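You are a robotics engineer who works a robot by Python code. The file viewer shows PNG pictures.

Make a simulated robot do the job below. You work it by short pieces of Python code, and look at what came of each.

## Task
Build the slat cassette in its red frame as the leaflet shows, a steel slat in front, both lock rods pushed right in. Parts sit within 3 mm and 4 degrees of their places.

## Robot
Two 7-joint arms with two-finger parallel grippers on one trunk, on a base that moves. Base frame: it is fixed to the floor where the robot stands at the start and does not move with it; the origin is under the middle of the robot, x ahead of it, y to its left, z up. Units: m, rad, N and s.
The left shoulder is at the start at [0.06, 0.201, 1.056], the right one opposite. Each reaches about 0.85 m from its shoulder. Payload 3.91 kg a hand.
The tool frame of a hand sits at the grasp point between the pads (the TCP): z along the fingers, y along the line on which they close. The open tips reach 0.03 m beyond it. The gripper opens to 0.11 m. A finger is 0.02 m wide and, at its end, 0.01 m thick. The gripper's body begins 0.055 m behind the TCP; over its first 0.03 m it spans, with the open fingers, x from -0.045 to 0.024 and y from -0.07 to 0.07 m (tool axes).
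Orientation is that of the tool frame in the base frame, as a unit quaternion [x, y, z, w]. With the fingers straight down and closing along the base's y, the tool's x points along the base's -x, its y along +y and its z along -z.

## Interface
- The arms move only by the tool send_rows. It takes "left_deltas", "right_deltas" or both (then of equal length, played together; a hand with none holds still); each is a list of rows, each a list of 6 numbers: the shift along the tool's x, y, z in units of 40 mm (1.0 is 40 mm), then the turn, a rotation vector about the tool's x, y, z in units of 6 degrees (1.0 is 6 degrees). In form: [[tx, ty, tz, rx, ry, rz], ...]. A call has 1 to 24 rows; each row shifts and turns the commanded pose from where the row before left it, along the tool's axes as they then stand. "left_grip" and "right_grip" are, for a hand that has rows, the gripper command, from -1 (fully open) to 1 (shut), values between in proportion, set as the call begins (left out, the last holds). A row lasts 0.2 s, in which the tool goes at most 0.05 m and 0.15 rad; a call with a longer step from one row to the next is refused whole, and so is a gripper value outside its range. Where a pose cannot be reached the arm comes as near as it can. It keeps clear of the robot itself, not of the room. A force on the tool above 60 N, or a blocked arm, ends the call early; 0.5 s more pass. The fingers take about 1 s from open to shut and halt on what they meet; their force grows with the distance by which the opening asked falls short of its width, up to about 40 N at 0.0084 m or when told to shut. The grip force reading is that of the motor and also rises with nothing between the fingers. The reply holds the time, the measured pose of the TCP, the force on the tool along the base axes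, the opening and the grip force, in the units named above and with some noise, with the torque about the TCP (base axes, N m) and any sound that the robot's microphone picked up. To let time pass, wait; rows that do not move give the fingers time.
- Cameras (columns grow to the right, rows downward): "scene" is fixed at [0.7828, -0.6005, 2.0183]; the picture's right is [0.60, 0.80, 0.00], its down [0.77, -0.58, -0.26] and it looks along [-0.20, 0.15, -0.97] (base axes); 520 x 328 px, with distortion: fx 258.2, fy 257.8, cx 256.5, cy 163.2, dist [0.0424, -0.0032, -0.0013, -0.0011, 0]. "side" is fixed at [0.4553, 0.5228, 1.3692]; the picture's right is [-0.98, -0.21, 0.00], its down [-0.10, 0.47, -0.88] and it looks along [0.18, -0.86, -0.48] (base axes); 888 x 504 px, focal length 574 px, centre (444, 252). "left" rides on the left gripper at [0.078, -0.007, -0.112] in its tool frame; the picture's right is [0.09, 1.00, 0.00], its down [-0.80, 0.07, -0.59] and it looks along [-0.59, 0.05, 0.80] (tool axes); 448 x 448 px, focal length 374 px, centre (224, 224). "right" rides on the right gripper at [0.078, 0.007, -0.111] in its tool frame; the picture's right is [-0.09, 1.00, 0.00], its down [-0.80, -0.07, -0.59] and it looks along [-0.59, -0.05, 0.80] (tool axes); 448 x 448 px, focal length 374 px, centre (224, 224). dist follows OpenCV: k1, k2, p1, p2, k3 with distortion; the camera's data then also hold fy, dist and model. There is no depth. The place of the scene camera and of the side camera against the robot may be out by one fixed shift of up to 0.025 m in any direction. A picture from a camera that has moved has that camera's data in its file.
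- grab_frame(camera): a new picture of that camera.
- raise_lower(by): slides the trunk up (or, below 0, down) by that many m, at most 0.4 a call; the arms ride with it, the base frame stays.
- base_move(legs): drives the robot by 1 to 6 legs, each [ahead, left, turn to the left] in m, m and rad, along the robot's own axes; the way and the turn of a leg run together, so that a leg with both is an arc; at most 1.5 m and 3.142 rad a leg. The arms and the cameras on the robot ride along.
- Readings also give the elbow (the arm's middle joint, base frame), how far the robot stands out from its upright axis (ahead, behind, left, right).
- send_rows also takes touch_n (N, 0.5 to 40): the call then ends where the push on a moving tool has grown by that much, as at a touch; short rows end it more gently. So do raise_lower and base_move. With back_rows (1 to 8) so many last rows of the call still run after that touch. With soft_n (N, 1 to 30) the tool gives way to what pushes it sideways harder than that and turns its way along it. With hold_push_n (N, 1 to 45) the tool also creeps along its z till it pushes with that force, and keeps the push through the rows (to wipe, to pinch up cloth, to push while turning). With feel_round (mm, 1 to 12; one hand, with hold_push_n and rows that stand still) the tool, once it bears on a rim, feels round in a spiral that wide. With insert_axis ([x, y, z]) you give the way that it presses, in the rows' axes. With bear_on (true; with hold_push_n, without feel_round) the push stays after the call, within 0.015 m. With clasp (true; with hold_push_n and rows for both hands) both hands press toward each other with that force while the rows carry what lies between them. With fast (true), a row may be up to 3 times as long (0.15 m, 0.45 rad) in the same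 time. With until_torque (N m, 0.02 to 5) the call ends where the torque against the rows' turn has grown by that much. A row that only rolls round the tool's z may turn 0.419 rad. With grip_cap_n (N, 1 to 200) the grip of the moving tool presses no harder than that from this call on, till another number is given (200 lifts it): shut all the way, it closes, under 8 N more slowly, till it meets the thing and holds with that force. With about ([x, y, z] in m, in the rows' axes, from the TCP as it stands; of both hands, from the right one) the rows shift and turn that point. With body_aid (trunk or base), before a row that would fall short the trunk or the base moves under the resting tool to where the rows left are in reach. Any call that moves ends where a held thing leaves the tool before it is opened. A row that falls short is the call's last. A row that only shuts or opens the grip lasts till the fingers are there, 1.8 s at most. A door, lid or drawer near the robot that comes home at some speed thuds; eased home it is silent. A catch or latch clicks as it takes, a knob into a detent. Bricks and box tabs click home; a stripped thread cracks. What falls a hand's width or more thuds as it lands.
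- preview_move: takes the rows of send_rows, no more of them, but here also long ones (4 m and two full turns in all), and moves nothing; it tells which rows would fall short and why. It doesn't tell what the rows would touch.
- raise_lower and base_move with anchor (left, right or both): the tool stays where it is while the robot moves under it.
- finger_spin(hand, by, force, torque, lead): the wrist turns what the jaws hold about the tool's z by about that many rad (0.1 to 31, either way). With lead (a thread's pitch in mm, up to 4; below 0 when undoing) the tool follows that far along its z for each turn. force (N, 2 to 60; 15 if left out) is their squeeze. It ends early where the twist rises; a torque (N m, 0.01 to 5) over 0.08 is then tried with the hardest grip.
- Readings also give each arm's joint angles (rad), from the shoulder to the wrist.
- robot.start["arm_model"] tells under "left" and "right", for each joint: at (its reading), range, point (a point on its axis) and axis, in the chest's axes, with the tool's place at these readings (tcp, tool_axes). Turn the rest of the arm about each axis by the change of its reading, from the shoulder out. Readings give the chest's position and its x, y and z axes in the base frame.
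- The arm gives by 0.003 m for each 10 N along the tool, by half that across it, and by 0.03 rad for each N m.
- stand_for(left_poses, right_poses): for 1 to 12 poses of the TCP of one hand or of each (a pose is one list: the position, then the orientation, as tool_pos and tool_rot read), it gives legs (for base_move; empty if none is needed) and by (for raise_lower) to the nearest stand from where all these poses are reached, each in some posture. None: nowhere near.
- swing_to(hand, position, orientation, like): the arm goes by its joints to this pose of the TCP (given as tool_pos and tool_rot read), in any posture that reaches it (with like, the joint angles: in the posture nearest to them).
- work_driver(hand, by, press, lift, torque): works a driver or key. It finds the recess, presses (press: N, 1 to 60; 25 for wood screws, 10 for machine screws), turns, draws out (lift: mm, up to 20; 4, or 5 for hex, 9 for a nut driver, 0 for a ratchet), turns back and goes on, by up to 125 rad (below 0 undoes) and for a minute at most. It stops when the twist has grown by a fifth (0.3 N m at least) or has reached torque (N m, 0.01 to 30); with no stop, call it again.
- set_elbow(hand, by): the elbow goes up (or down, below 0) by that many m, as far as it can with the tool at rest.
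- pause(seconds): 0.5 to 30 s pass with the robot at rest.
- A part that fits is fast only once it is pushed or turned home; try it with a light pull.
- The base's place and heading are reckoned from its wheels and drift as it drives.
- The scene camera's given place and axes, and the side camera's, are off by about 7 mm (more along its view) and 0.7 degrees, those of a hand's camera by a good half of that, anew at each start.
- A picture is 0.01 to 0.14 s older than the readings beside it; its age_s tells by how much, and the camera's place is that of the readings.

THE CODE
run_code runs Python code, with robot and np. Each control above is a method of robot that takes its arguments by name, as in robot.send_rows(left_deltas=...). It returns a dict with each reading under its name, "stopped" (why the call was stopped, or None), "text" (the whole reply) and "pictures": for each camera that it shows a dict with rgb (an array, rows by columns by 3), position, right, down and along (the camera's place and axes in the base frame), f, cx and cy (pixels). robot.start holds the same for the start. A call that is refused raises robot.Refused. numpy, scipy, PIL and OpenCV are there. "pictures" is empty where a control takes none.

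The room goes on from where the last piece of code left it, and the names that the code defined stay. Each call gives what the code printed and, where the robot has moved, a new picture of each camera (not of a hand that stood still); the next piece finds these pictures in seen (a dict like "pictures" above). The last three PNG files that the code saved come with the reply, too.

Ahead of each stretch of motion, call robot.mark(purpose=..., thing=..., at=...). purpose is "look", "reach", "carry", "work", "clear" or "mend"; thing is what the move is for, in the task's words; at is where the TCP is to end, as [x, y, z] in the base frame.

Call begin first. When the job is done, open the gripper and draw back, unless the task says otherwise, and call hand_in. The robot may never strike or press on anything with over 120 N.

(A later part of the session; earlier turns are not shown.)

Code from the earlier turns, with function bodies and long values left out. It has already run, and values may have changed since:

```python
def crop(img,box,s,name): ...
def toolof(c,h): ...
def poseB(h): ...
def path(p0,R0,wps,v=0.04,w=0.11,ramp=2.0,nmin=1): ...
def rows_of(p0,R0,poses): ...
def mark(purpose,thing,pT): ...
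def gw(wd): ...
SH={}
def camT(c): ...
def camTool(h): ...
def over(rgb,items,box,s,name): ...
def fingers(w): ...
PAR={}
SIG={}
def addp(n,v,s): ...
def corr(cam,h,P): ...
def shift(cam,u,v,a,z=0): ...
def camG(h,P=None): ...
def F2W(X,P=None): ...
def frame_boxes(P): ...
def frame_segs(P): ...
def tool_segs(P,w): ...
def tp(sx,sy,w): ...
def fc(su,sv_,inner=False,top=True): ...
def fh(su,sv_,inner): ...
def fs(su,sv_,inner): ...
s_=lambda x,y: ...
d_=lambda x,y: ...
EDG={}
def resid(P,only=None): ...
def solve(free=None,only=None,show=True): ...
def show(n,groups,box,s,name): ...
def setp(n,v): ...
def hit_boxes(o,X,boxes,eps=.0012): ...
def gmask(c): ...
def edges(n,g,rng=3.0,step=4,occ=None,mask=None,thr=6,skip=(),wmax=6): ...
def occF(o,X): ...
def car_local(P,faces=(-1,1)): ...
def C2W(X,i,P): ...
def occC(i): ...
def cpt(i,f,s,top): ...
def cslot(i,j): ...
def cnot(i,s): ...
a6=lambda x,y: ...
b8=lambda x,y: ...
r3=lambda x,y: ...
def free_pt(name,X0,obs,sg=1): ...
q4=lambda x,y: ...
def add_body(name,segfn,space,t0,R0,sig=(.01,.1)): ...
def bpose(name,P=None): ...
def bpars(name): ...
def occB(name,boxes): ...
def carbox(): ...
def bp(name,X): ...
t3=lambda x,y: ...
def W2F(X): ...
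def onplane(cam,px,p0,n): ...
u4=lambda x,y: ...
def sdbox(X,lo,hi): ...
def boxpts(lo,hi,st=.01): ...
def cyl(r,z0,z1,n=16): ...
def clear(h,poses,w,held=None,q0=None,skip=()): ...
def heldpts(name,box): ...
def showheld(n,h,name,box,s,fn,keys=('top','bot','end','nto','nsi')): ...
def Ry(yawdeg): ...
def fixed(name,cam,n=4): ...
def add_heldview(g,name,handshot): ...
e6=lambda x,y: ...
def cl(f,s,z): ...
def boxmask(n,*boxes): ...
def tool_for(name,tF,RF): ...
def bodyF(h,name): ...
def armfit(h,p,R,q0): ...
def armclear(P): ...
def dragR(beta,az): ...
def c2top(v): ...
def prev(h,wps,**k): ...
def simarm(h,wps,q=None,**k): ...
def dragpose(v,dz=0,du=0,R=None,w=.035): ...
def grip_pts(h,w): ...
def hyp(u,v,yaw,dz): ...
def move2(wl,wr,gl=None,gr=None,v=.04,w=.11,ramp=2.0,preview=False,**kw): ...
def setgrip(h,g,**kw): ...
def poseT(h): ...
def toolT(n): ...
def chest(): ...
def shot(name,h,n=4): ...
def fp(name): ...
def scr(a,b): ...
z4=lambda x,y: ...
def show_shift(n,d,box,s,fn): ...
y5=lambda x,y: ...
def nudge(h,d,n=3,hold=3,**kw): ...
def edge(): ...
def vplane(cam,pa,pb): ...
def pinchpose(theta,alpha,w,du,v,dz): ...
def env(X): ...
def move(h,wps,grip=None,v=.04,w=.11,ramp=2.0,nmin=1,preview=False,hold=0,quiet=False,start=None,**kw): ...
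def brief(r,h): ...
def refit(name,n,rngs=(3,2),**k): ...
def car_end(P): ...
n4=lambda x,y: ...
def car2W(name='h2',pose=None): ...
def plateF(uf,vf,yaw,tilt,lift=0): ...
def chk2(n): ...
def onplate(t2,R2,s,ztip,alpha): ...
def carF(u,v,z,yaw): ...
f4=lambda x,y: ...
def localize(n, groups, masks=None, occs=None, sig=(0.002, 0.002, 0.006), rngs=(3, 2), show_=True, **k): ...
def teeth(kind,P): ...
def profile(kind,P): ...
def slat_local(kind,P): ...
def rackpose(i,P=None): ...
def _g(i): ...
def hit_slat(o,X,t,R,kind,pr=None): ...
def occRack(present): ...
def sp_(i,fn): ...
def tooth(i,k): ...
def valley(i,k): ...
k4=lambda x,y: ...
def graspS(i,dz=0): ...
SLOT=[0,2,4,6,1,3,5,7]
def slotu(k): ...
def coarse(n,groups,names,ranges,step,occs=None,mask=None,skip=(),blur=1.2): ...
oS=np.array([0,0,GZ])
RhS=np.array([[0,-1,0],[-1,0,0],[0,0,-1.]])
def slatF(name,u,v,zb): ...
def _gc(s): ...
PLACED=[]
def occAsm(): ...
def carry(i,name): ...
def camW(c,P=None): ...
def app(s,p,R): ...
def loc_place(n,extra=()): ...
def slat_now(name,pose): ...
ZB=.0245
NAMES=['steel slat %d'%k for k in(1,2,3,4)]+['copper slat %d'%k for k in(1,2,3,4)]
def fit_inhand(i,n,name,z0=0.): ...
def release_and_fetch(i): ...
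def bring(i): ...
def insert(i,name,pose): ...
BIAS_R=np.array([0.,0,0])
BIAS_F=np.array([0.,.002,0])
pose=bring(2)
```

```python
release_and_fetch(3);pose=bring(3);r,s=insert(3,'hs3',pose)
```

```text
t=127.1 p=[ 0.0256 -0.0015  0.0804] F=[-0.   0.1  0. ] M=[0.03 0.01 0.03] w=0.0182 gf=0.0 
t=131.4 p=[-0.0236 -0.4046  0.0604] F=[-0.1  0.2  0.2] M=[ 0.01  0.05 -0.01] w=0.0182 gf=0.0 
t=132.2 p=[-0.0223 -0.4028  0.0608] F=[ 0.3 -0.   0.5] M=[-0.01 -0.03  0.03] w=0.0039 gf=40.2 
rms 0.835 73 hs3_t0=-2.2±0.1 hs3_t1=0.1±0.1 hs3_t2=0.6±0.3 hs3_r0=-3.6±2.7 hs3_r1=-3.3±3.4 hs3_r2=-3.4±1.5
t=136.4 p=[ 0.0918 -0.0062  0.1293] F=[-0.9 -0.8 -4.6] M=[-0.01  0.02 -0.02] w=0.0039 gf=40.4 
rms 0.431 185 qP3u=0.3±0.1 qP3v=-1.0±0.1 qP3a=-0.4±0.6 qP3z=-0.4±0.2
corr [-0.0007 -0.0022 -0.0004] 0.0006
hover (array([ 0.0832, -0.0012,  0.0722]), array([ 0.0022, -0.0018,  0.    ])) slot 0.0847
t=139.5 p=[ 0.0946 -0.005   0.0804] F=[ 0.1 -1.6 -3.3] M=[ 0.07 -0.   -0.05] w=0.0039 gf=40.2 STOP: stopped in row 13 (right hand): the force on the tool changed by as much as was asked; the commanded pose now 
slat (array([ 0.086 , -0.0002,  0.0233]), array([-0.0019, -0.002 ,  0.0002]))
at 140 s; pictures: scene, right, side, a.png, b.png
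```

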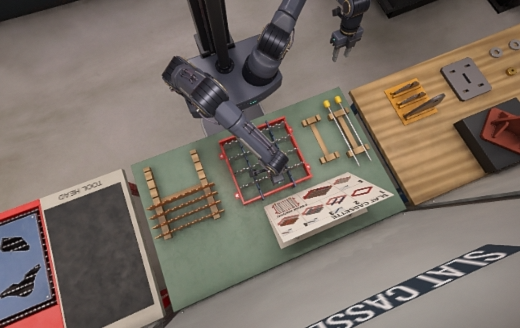

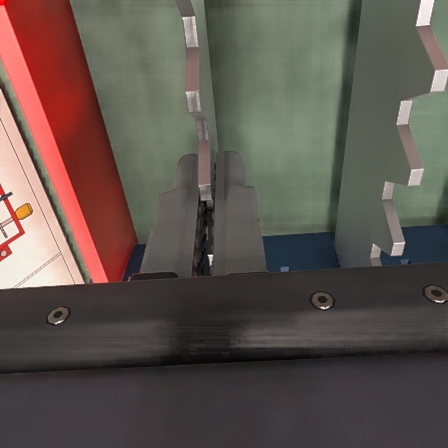

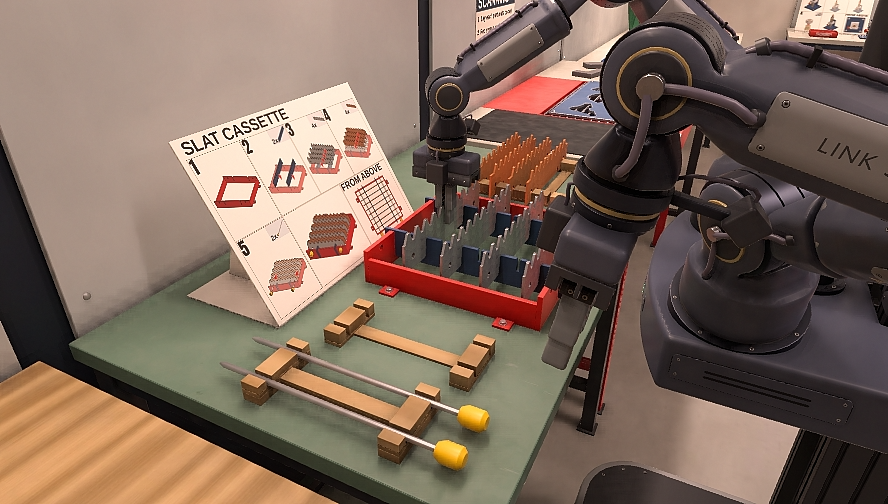

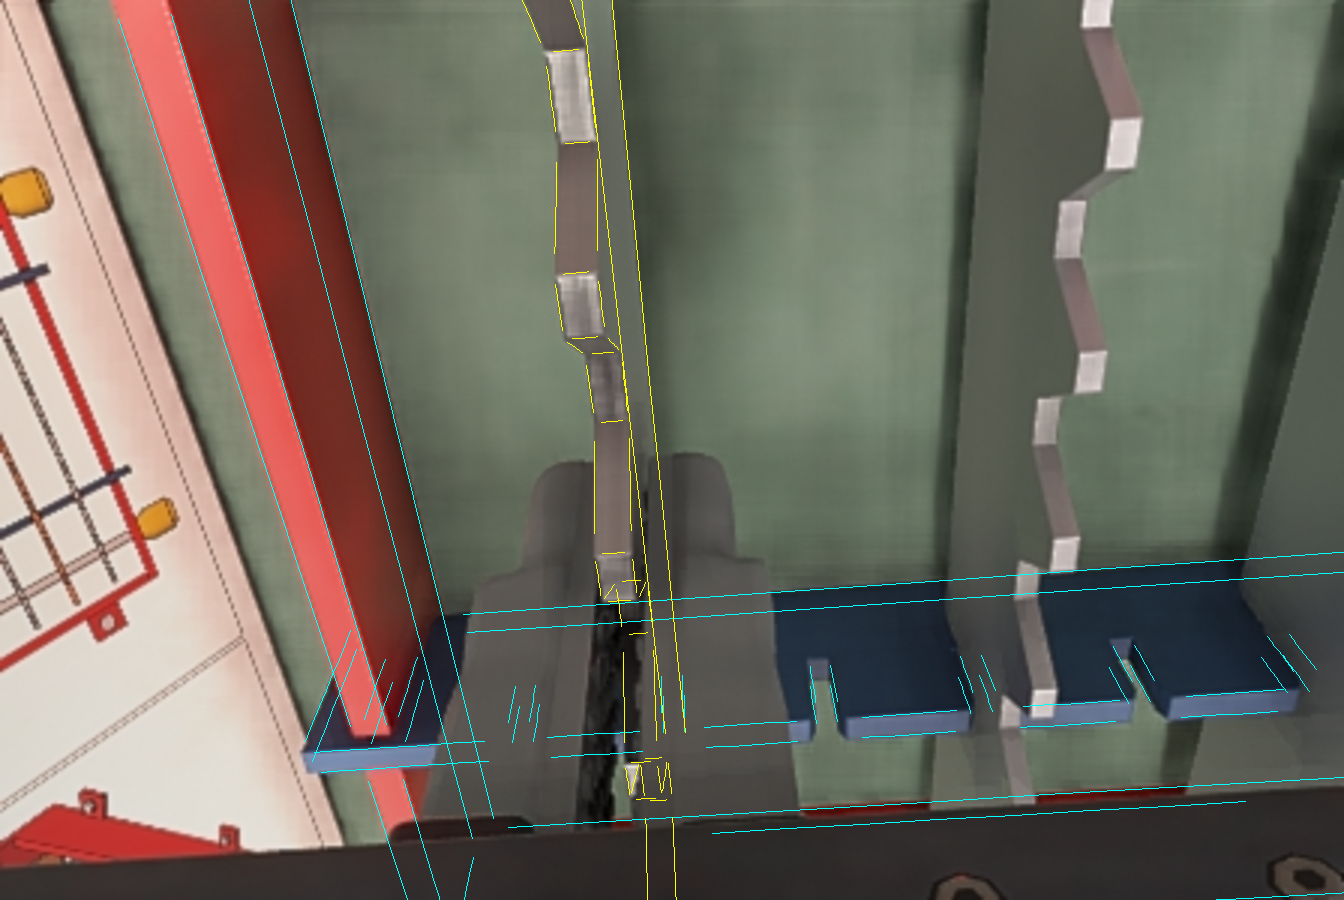

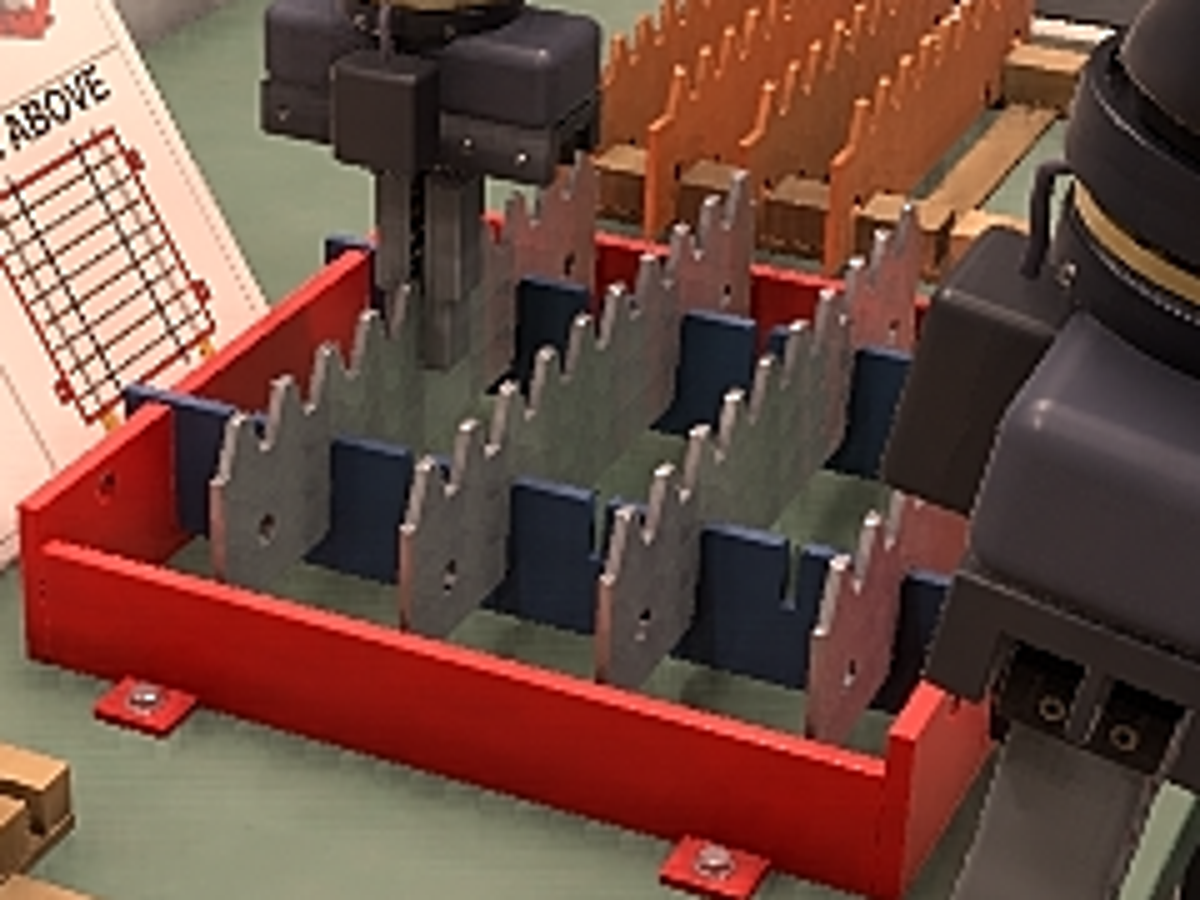

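```python
def carry(i,name):
    p,R=poseT('right');u0=PAR[f'r{i}u'];u1=slotu(SLOT[i]);zt=.116
    a=slatF(name,u0,-.3995,.05);a=(np.r_[p[:2],a[0][2]],a[1])
    return [a,slatF(name,u0+(u1-u0)*.1,-.35,zt-.007),slatF(name,u0+(u1-u0)*.92,-.08,zt),slatF(name,u1,-.004,zt-.022),slatF(name,u1,0,.072)]
BIAS_R=np.array([-.001,.002,0])
release_and_fetch(4)
# clearance of the carried slat over those in place
def carry_clear(i):
    nm=f'hs{i}';t,Rb=bpose(nm);X=(boxpts((-.002,-.15,0),(.002,.15,.07))-oS)@Rb.T+t;best=9
    for p,R in path(*poseT('right'),carry(i,nm),v=.01):
        Y=W2F(X@R.T+p)
        for kind,k in PLACED: best=min(best,sdbox(Y,(slotu(k)-.002,-.15,ZB),(slotu(k)+.002,.15,ZB+.07)).min())
        for j in range(i+1,8): best=min(best,sdbox(Y,(PAR[f'r{j}u']-.002,-.55,0),(PAR[f'r{j}u']+.002,-.25,.075)).min())
    return best
cc=carry_clear(4);print('clearance',cc);assert cc>.012
show('H4',['hs4'],(150,0,290,290),3,'c.png')
pose=bring(4)
```

```text
t=140.3 p=[ 0.095  -0.0048  0.0802] F=[ 0.  -0.1  0. ] M=[ 0.01 -0.03 -0.03] w=0.0178 gf=0.0 
t=144.0 p=[ 0.0174 -0.4018  0.0601] F=[ 0.7 -0.6  1.3] M=[0.   0.   0.01] w=0.0178 gf=0.0 
t=144.8 p=[ 0.0193 -0.4004  0.0601] F=[ 4.8 -0.4  0.4] M=[-0.1  -0.17 -0.04] w=0.0036 gf=40.0 
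rms 0.934 71 hs4_t0=0.3±0.1 hs4_t1=-0.0±0.1 hs4_t2=-0.5±0.3 hs4_r0=-2.4±2.6 hs4_r1=-4.6±4.1 hs4_r2=-2.9±1.7
clearance 0.020582936332890146
t=148.4 p=[-0.081  -0.0025  0.1294] F=[ 0.6  0.9 -6.9] M=[-0.    0.01  0.01] w=0.0036 gf=40.5 
rms 0.299 182 qP4u=1.2±0.1 qP4v=0.4±0.1 qP4a=0.5±0.7 qP4z=0.3±0.2
corr [ 0.0002 -0.0009  0.0003] 0.0014
hover (array([-0.0894, -0.0015,  0.074 ]), array([-0.0031,  0.0092,  0.0033])) slot -0.0847
at 148 s; pictures: scene, right, side, c.png, a.png
```

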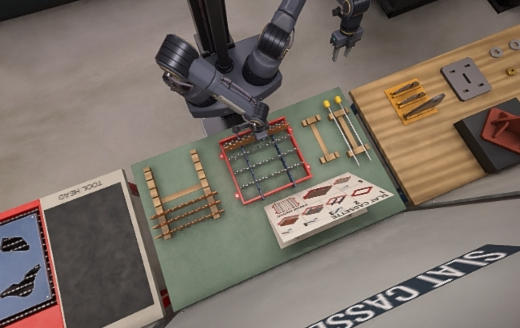

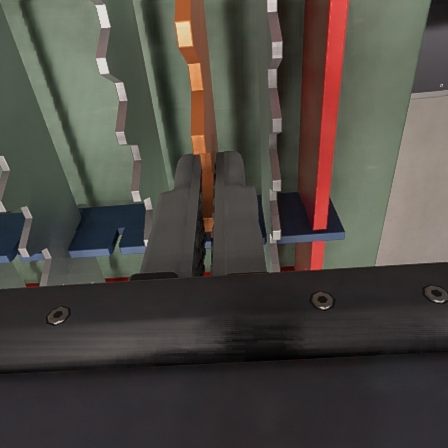

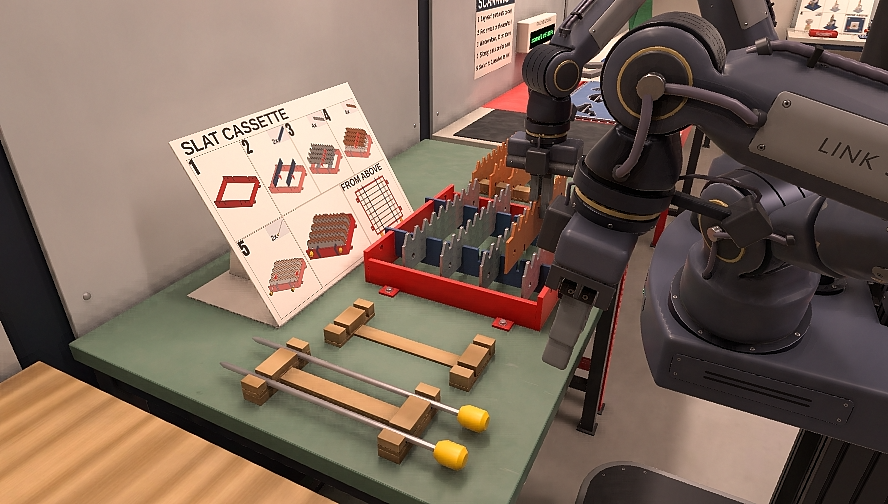

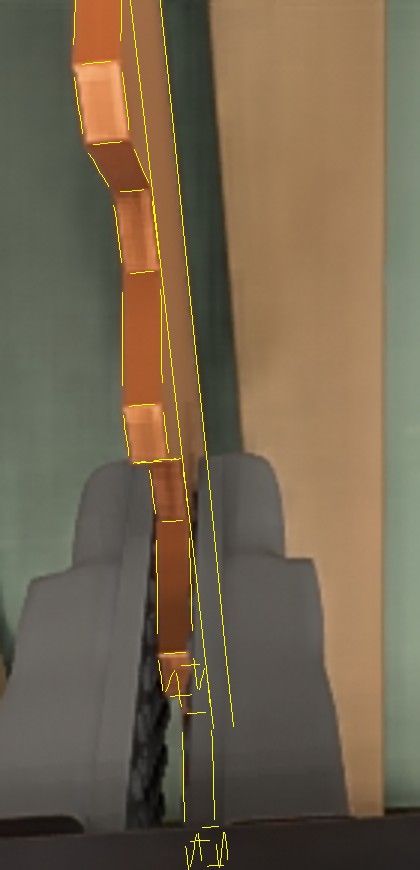

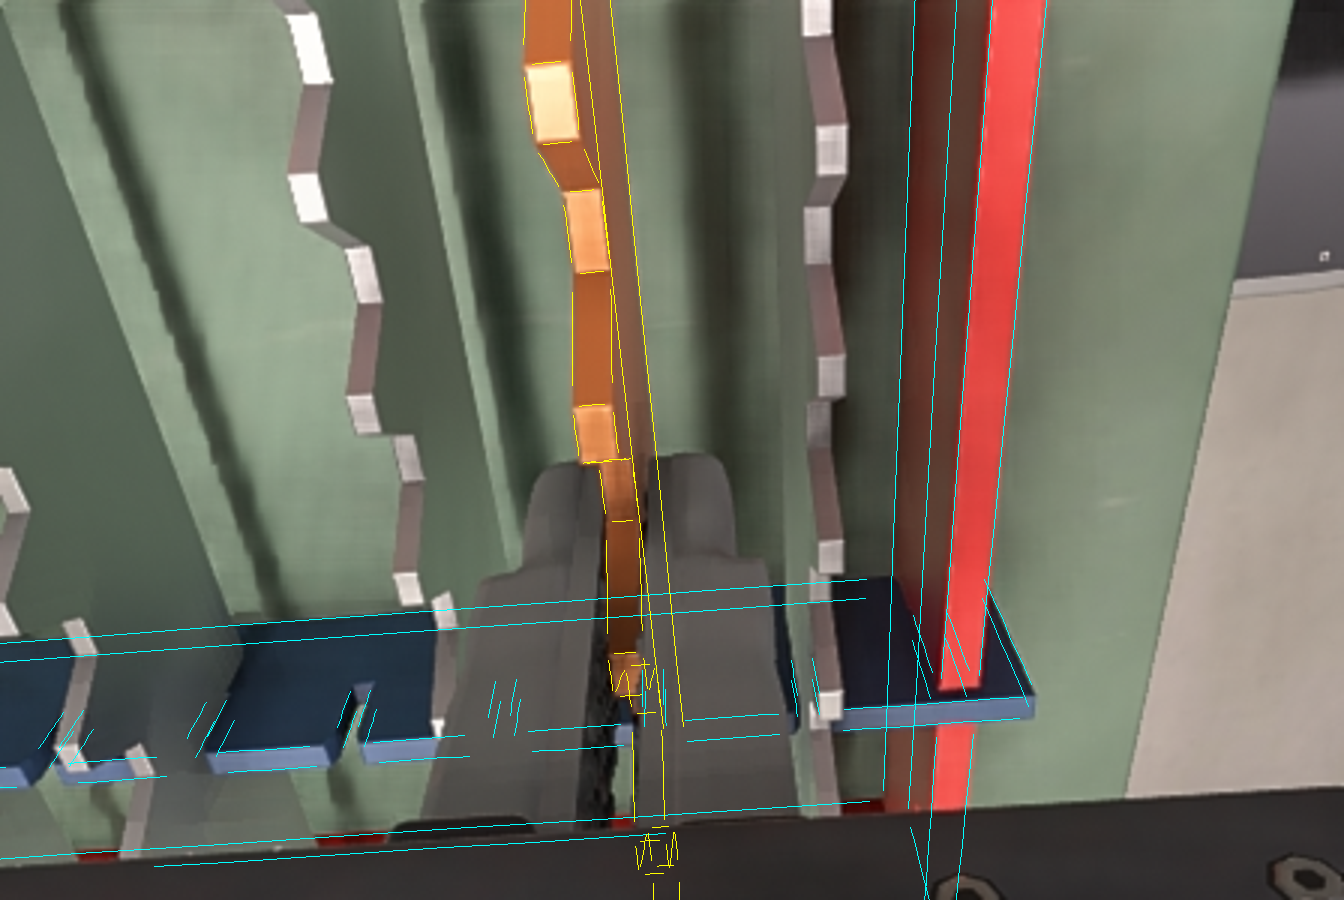

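```python
import inspect
print(pose)
print(poseT('right'))
print(PLACED, BIAS_R, BIAS_F)
```

```text
(array([-0.0808, -0.0035,  0.1296]), array([[-0.0133, -0.9999, -0.0068],
       [-0.9999,  0.0133, -0.0076],
       [ 0.0077,  0.0067, -0.9999]]))
(array([-0.081 , -0.0025,  0.1294]), array([[-0.0147, -0.9999, -0.0069],
       [-0.9999,  0.0148, -0.0076],
       [ 0.0077,  0.0067, -0.9999]]))
[(0, 0), (0, 2), (0, 4), (0, 6)] [-0.001  0.002  0.   ] [0.    0.002 0.   ]
at 148 s; pictures: none, as the robot has not moved
```

```python
r,s=insert(4,'hs4',pose)
```

```text
t=151.5 p=[-0.0761  0.0006  0.0792] F=[-1.1  0.3 -4.9] M=[-0.15  0.07  0.04] w=0.0036 gf=40.3 STOP: stopped in row 13 (right hand): the force on the tool changed by as much as was asked; the commanded pose now 
slat (array([-0.0844,  0.002 ,  0.0238]), array([0.0027, 0.0062, 0.0013]))
at 151 s; pictures: scene, right, side, b.png
```

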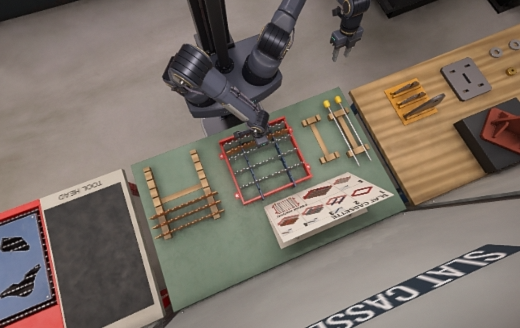

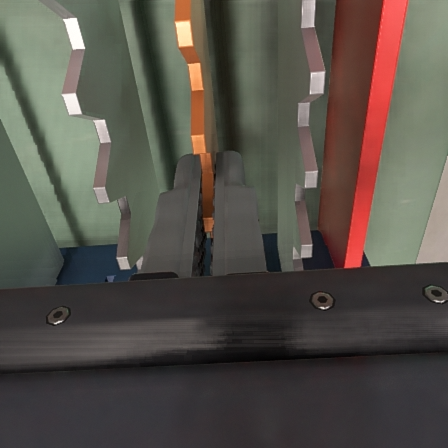

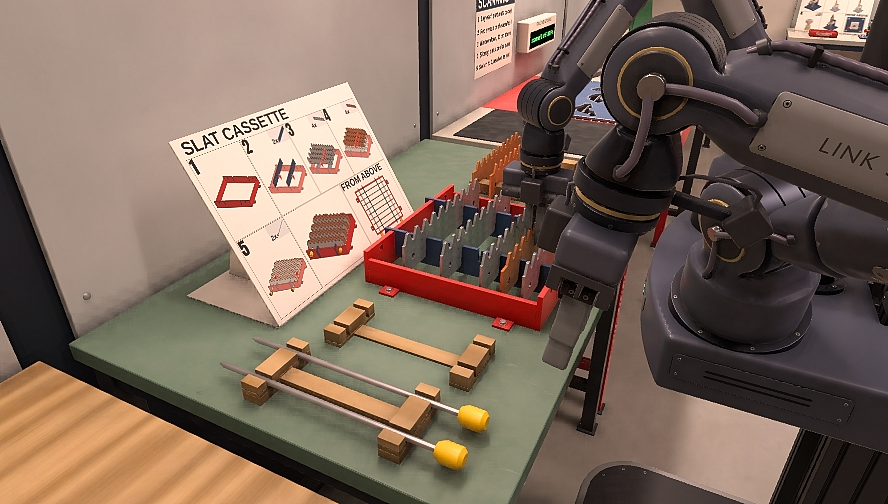

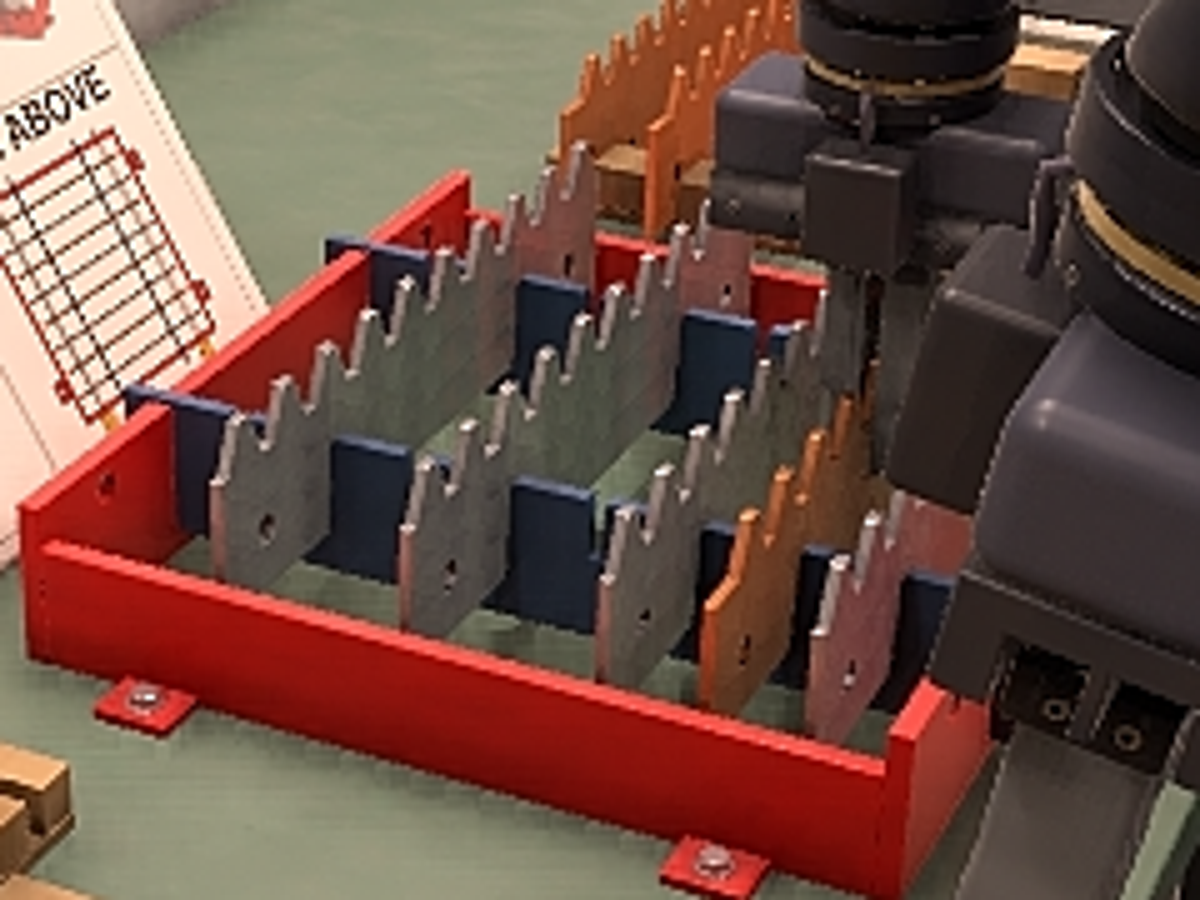

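```python
BIAS_R=np.array([.001,.002,0])
release_and_fetch(5); print(carry_clear(5))
```

```text
t=152.5 p=[-0.0743  0.0004  0.0793] F=[0.4 0.4 1.1] M=[0.04 0.02 0.  ] w=0.0179 gf=0.0 
t=156.6 p=[ 0.0597 -0.4031  0.0597] F=[-0.2  0.4 -0.4] M=[-0.01  0.01 -0.01] w=0.0179 gf=0.1 
t=157.4 p=[ 0.0601 -0.4028  0.0594] F=[ 2.4 -0.2  0.1] M=[-0.03 -0.07  0.06] w=0.004 gf=39.7 
rms 0.865 69 hs5_t0=-0.5±0.1 hs5_t1=-0.1±0.1 hs5_t2=-0.8±0.3 hs5_r0=-2.5±2.6 hs5_r1=-3.7±4.1 hs5_r2=-2.1±1.6
0.019792850053320182
at 157 s; pictures: scene, right, side
```

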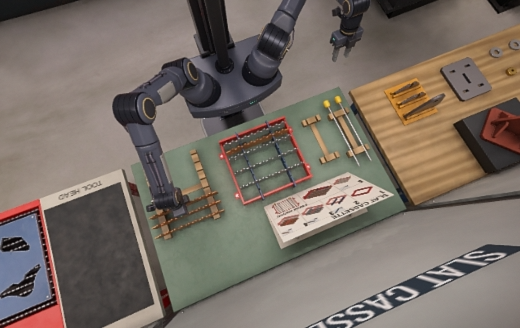

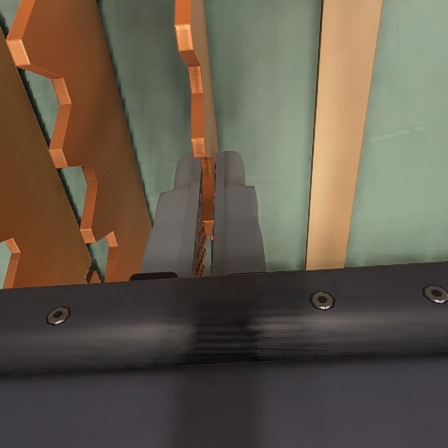

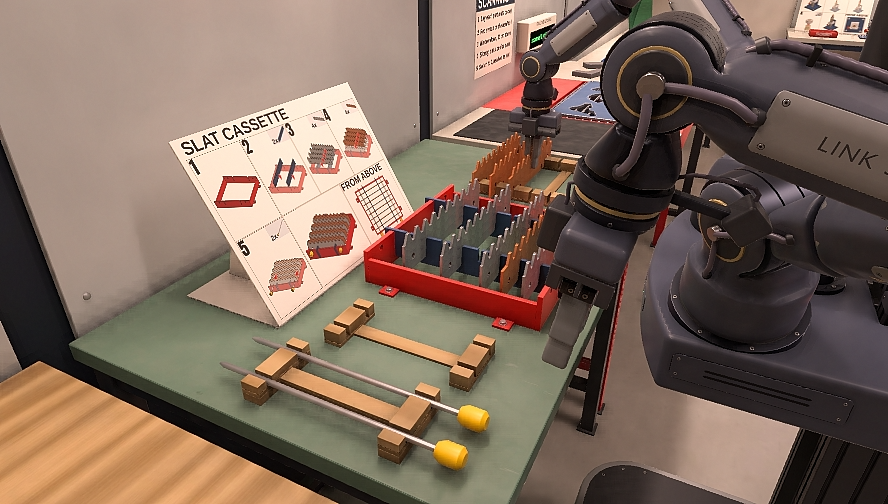

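```python
pose=bring(5)
```

```text
t=161.1 p=[-0.0092 -0.0011  0.1297] F=[ 0.3  1.  -6.6] M=[-0.02  0.    0.01] w=0.004 gf=39.9 
rms 0.522 123 qP5u=0.4±0.1 qP5v=-0.7±0.1 qP5a=0.5±0.6 qP5z=-0.1±0.1
corr [-0.0005 -0.002  -0.0001] 0.0014
hover (array([-0.0179,  0.0012,  0.0742]), array([ 0.0071,  0.0027, -0.0007])) slot -0.0169
at 161 s; pictures: scene, right, side, a.png
```

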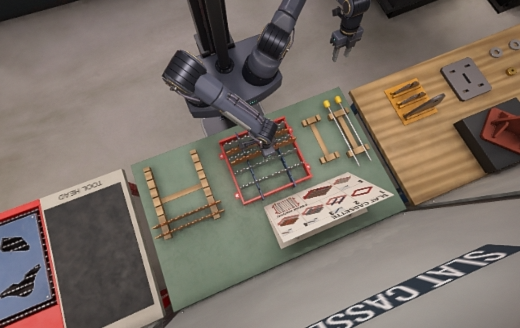

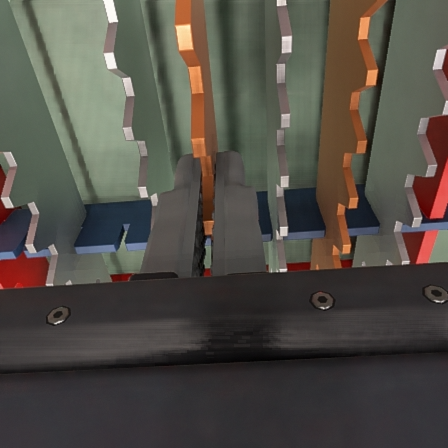

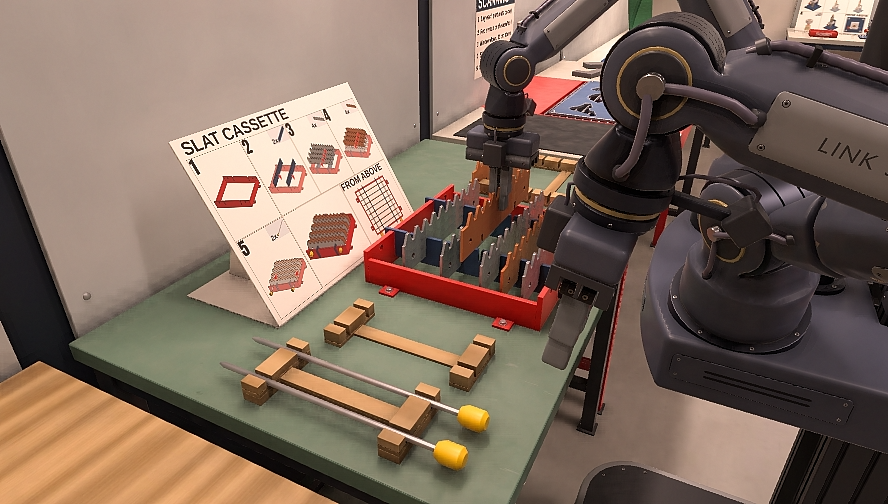

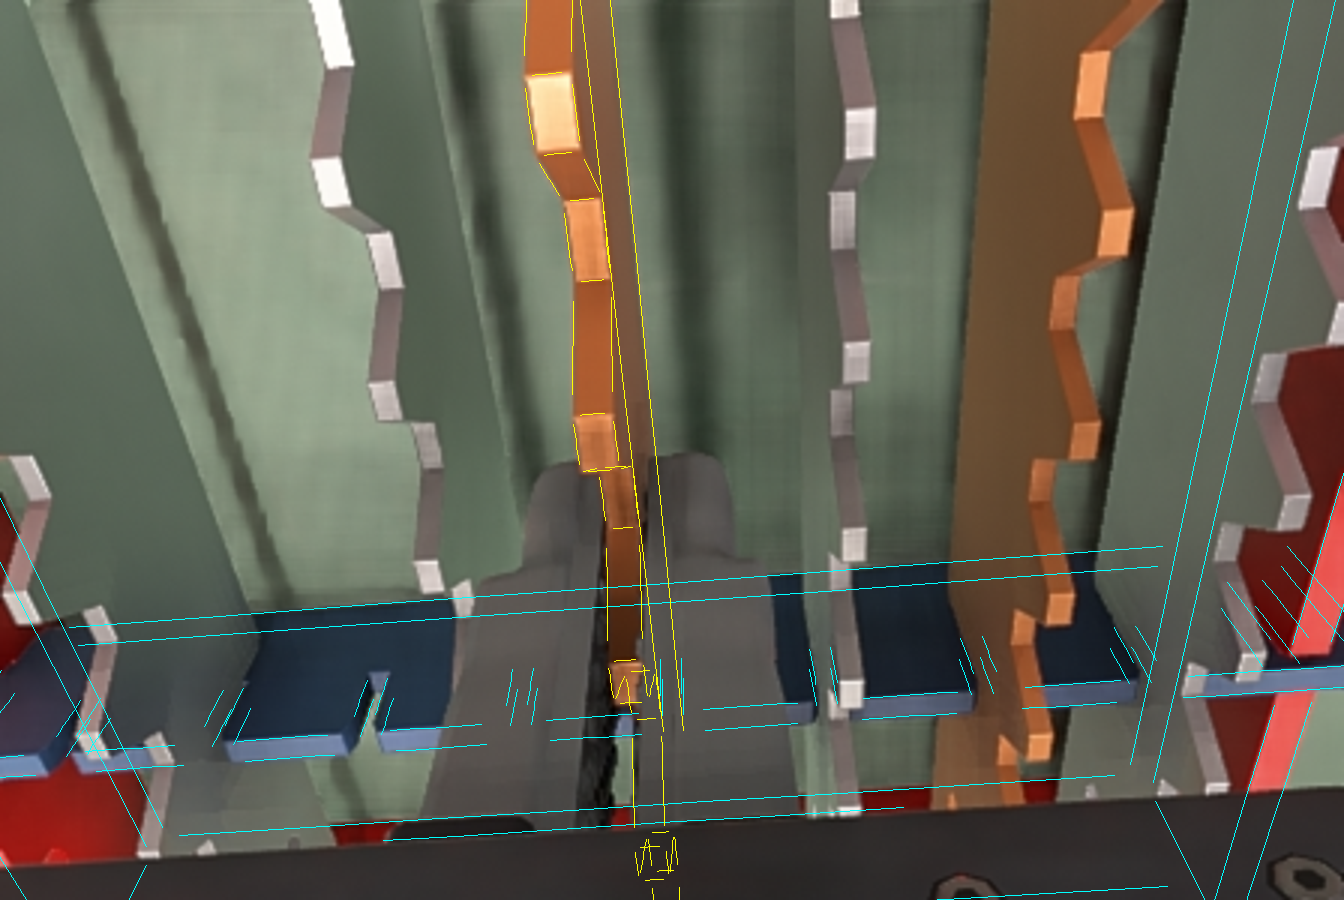

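```python
r,s=insert(5,'hs5',pose)
```

```text
t=164.4 p=[-0.0078 -0.0015  0.0795] F=[-1.   1.1 -4.7] M=[0.09 0.05 0.06] w=0.004 gf=40.2 STOP: stopped in row 13 (right hand): the force on the tool changed by as much as was asked; the commanded pose now 
slat (array([-0.0163,  0.0003,  0.024 ]), array([-0.0019,  0.0002,  0.0002]))
at 164 s; pictures: scene, right, side, b.png
```

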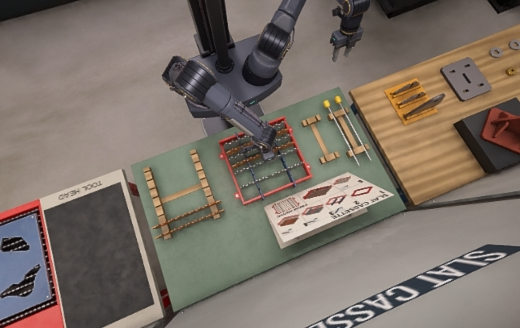

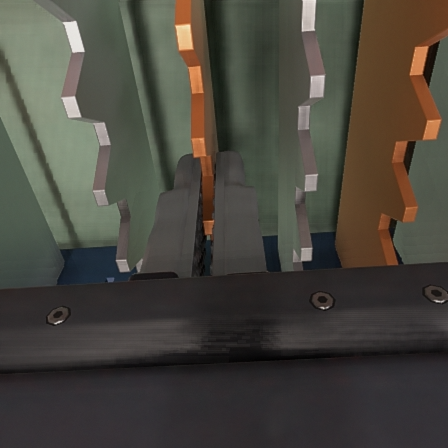

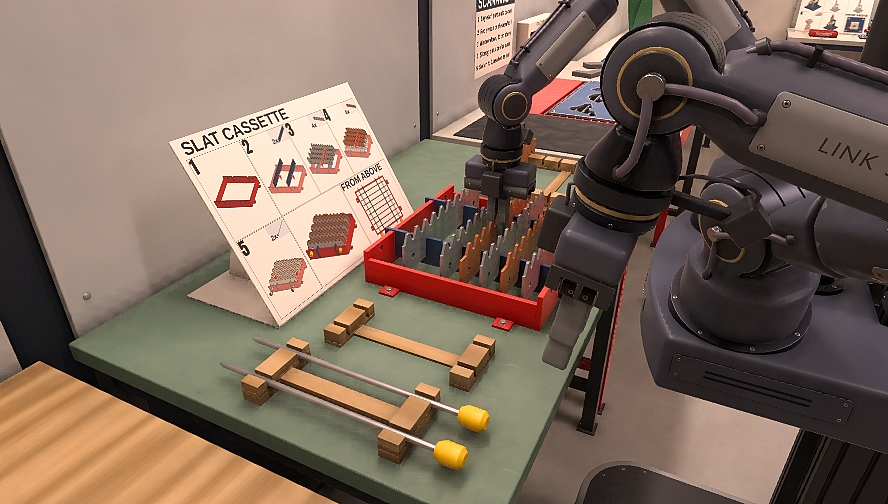

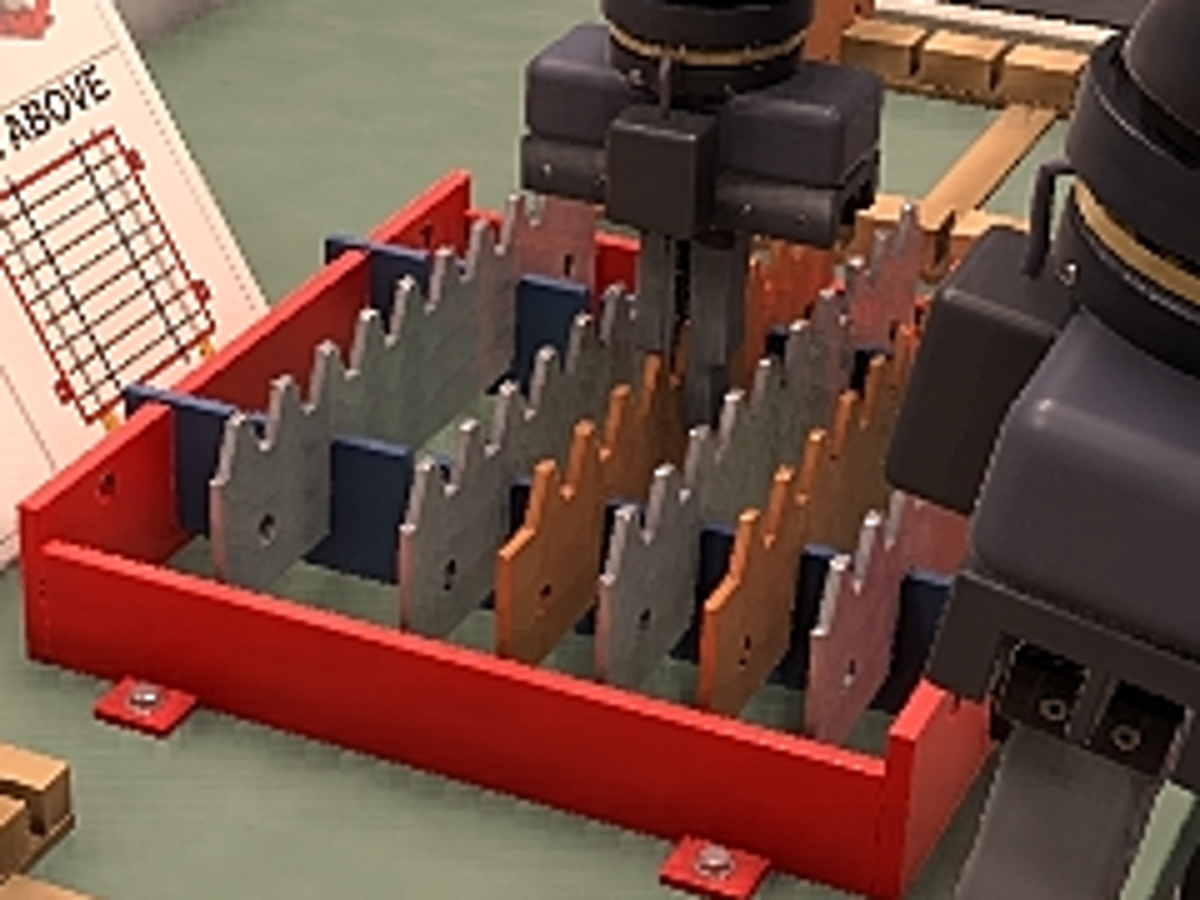

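```python
BIAS_R=np.array([.002,.002,0])
release_and_fetch(6); print(carry_clear(6))
```

```text
t=165.2 p=[-0.0075 -0.002   0.0793] F=[-0.5 -0.  -0.4] M=[ 0.01 -0.02 -0.01] w=0.0179 gf=0.0 
t=168.8 p=[ 0.1035 -0.4024  0.0595] F=[0.6 0.6 0. ] M=[ 0.    0.02 -0.01] w=0.0179 gf=0.0 
t=169.6 p=[ 0.105  -0.4023  0.0593] F=[-0.9 -0.5 -0.6] M=[-0.02  0.    0.  ] w=0.0038 gf=40.3 
rms 0.833 69 hs6_t0=-0.4±0.1 hs6_t1=0.0±0.1 hs6_t2=-1.2±0.3 hs6_r0=-2.9±2.6 hs6_r1=-5.1±4.0 hs6_r2=-2.5±1.6
0.017603884496070643
at 170 s; pictures: scene, right, side
```

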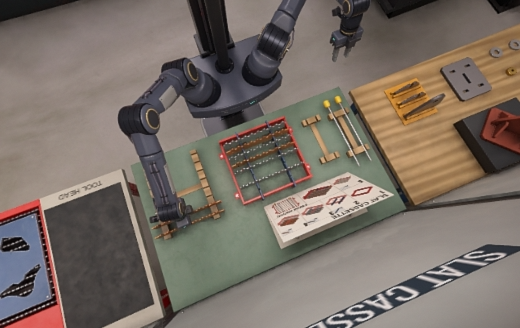

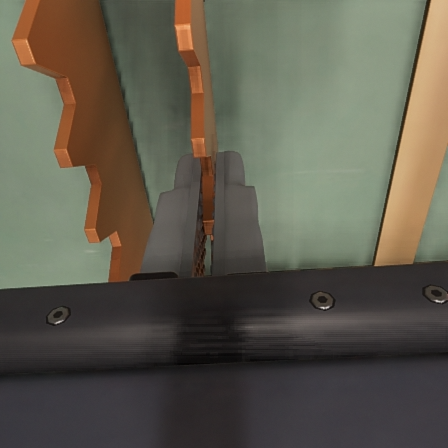

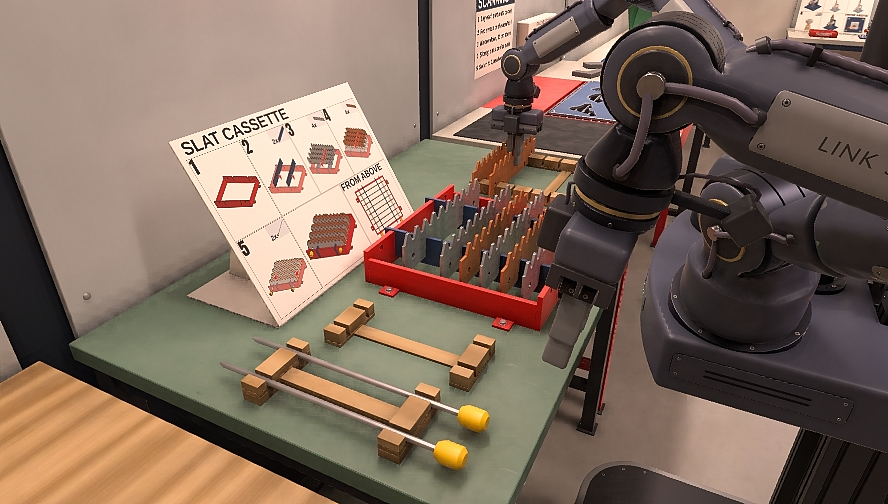

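```python
pose=bring(6)
```

```text
t=173.3 p=[ 0.0592 -0.0029  0.1268] F=[-0.2  0.  -6.1] M=[-0.01 -0.    0.03] w=0.0038 gf=40.2 
rms 0.481 178 qP6u=-1.4±0.1 qP6v=-1.5±0.1 qP6a=-0.5±0.6 qP6z=0.6±0.1
corr [-0.0023 -0.0027  0.0006] 0.0004
hover (array([ 0.0488, -0.0008,  0.0725]), array([ 0.0014, -0.0004,  0.0018])) slot 0.0508
at 173 s; pictures: scene, right, side, a.png
```

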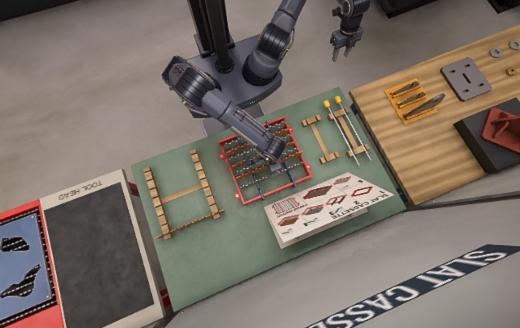

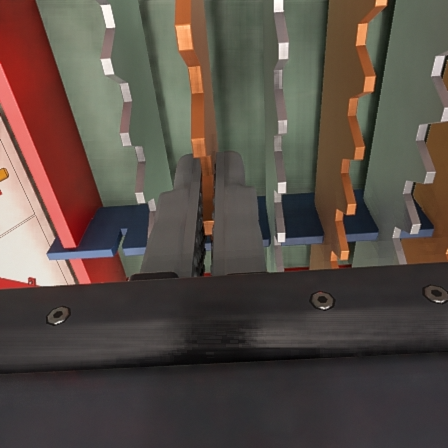

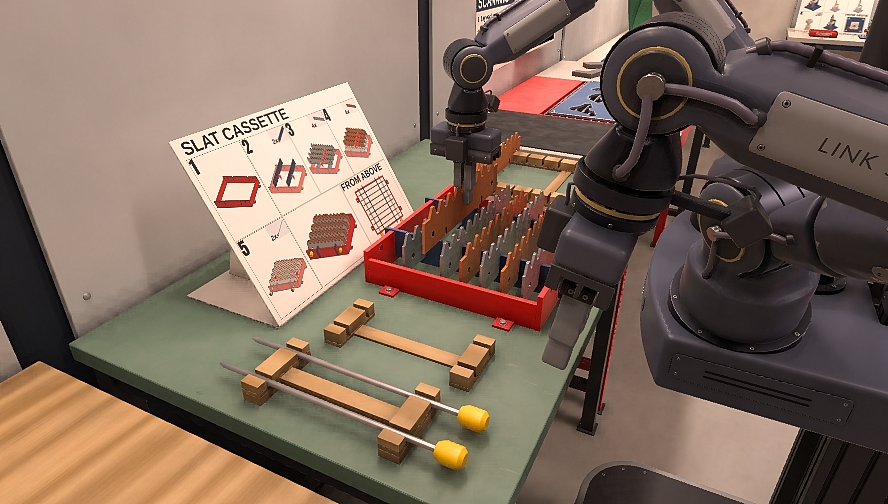

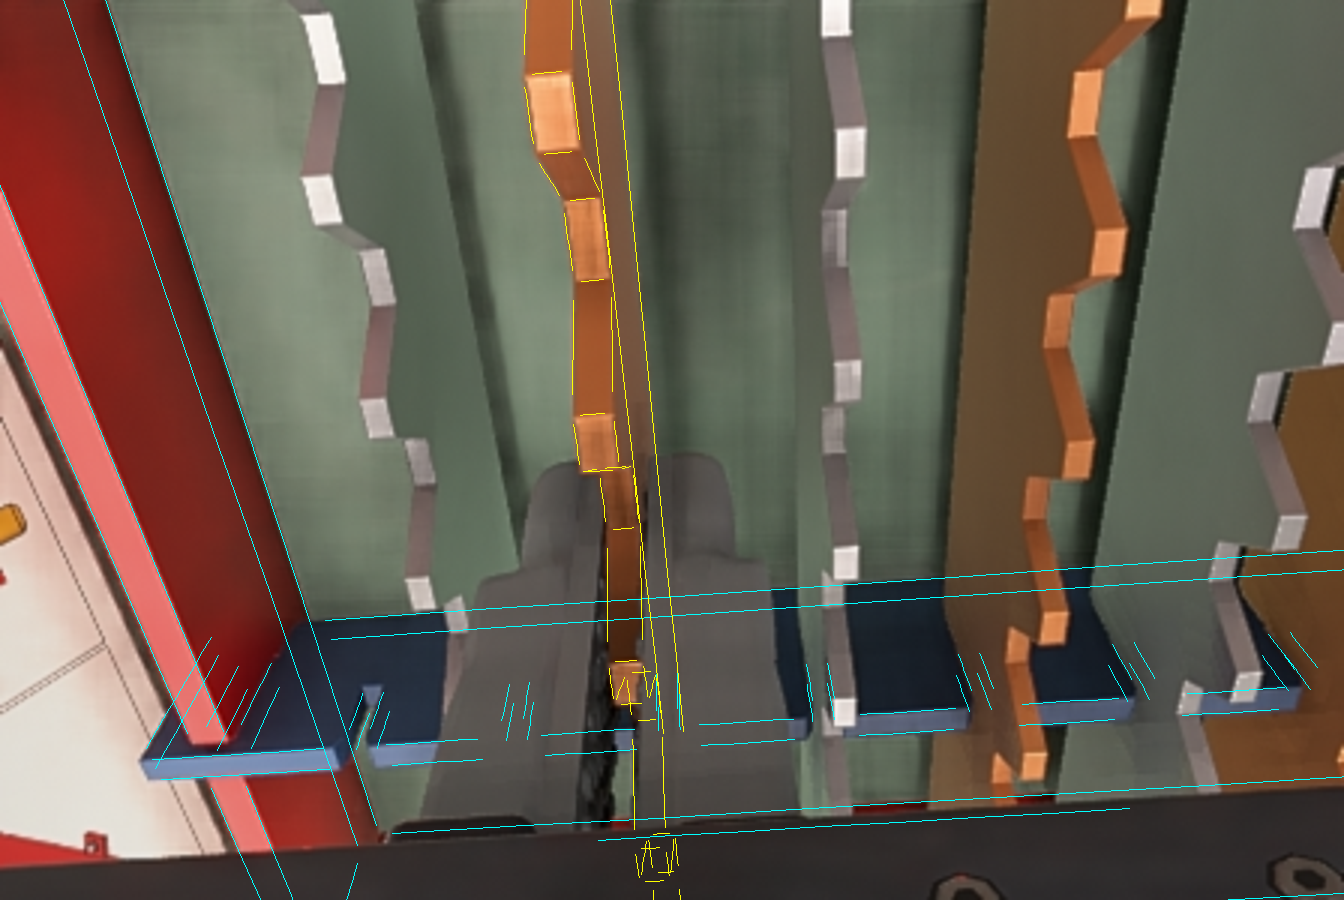

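```python
r,s=insert(6,'hs6',pose)
```

```text
t=176.6 p=[ 0.0609 -0.0025  0.0795] F=[-1.8 -0.2 -2.7] M=[ 0.05  0.04 -0.02] w=0.0038 gf=40.0 STOP: stopped in row 13 (right hand): the force on the tool changed by as much as was asked; the commanded pose now 
slat (array([ 0.0503, -0.0002,  0.0251]), array([ 0.0035,  0.0033, -0.0007]))
at 177 s; pictures: scene, right, side, b.png
```

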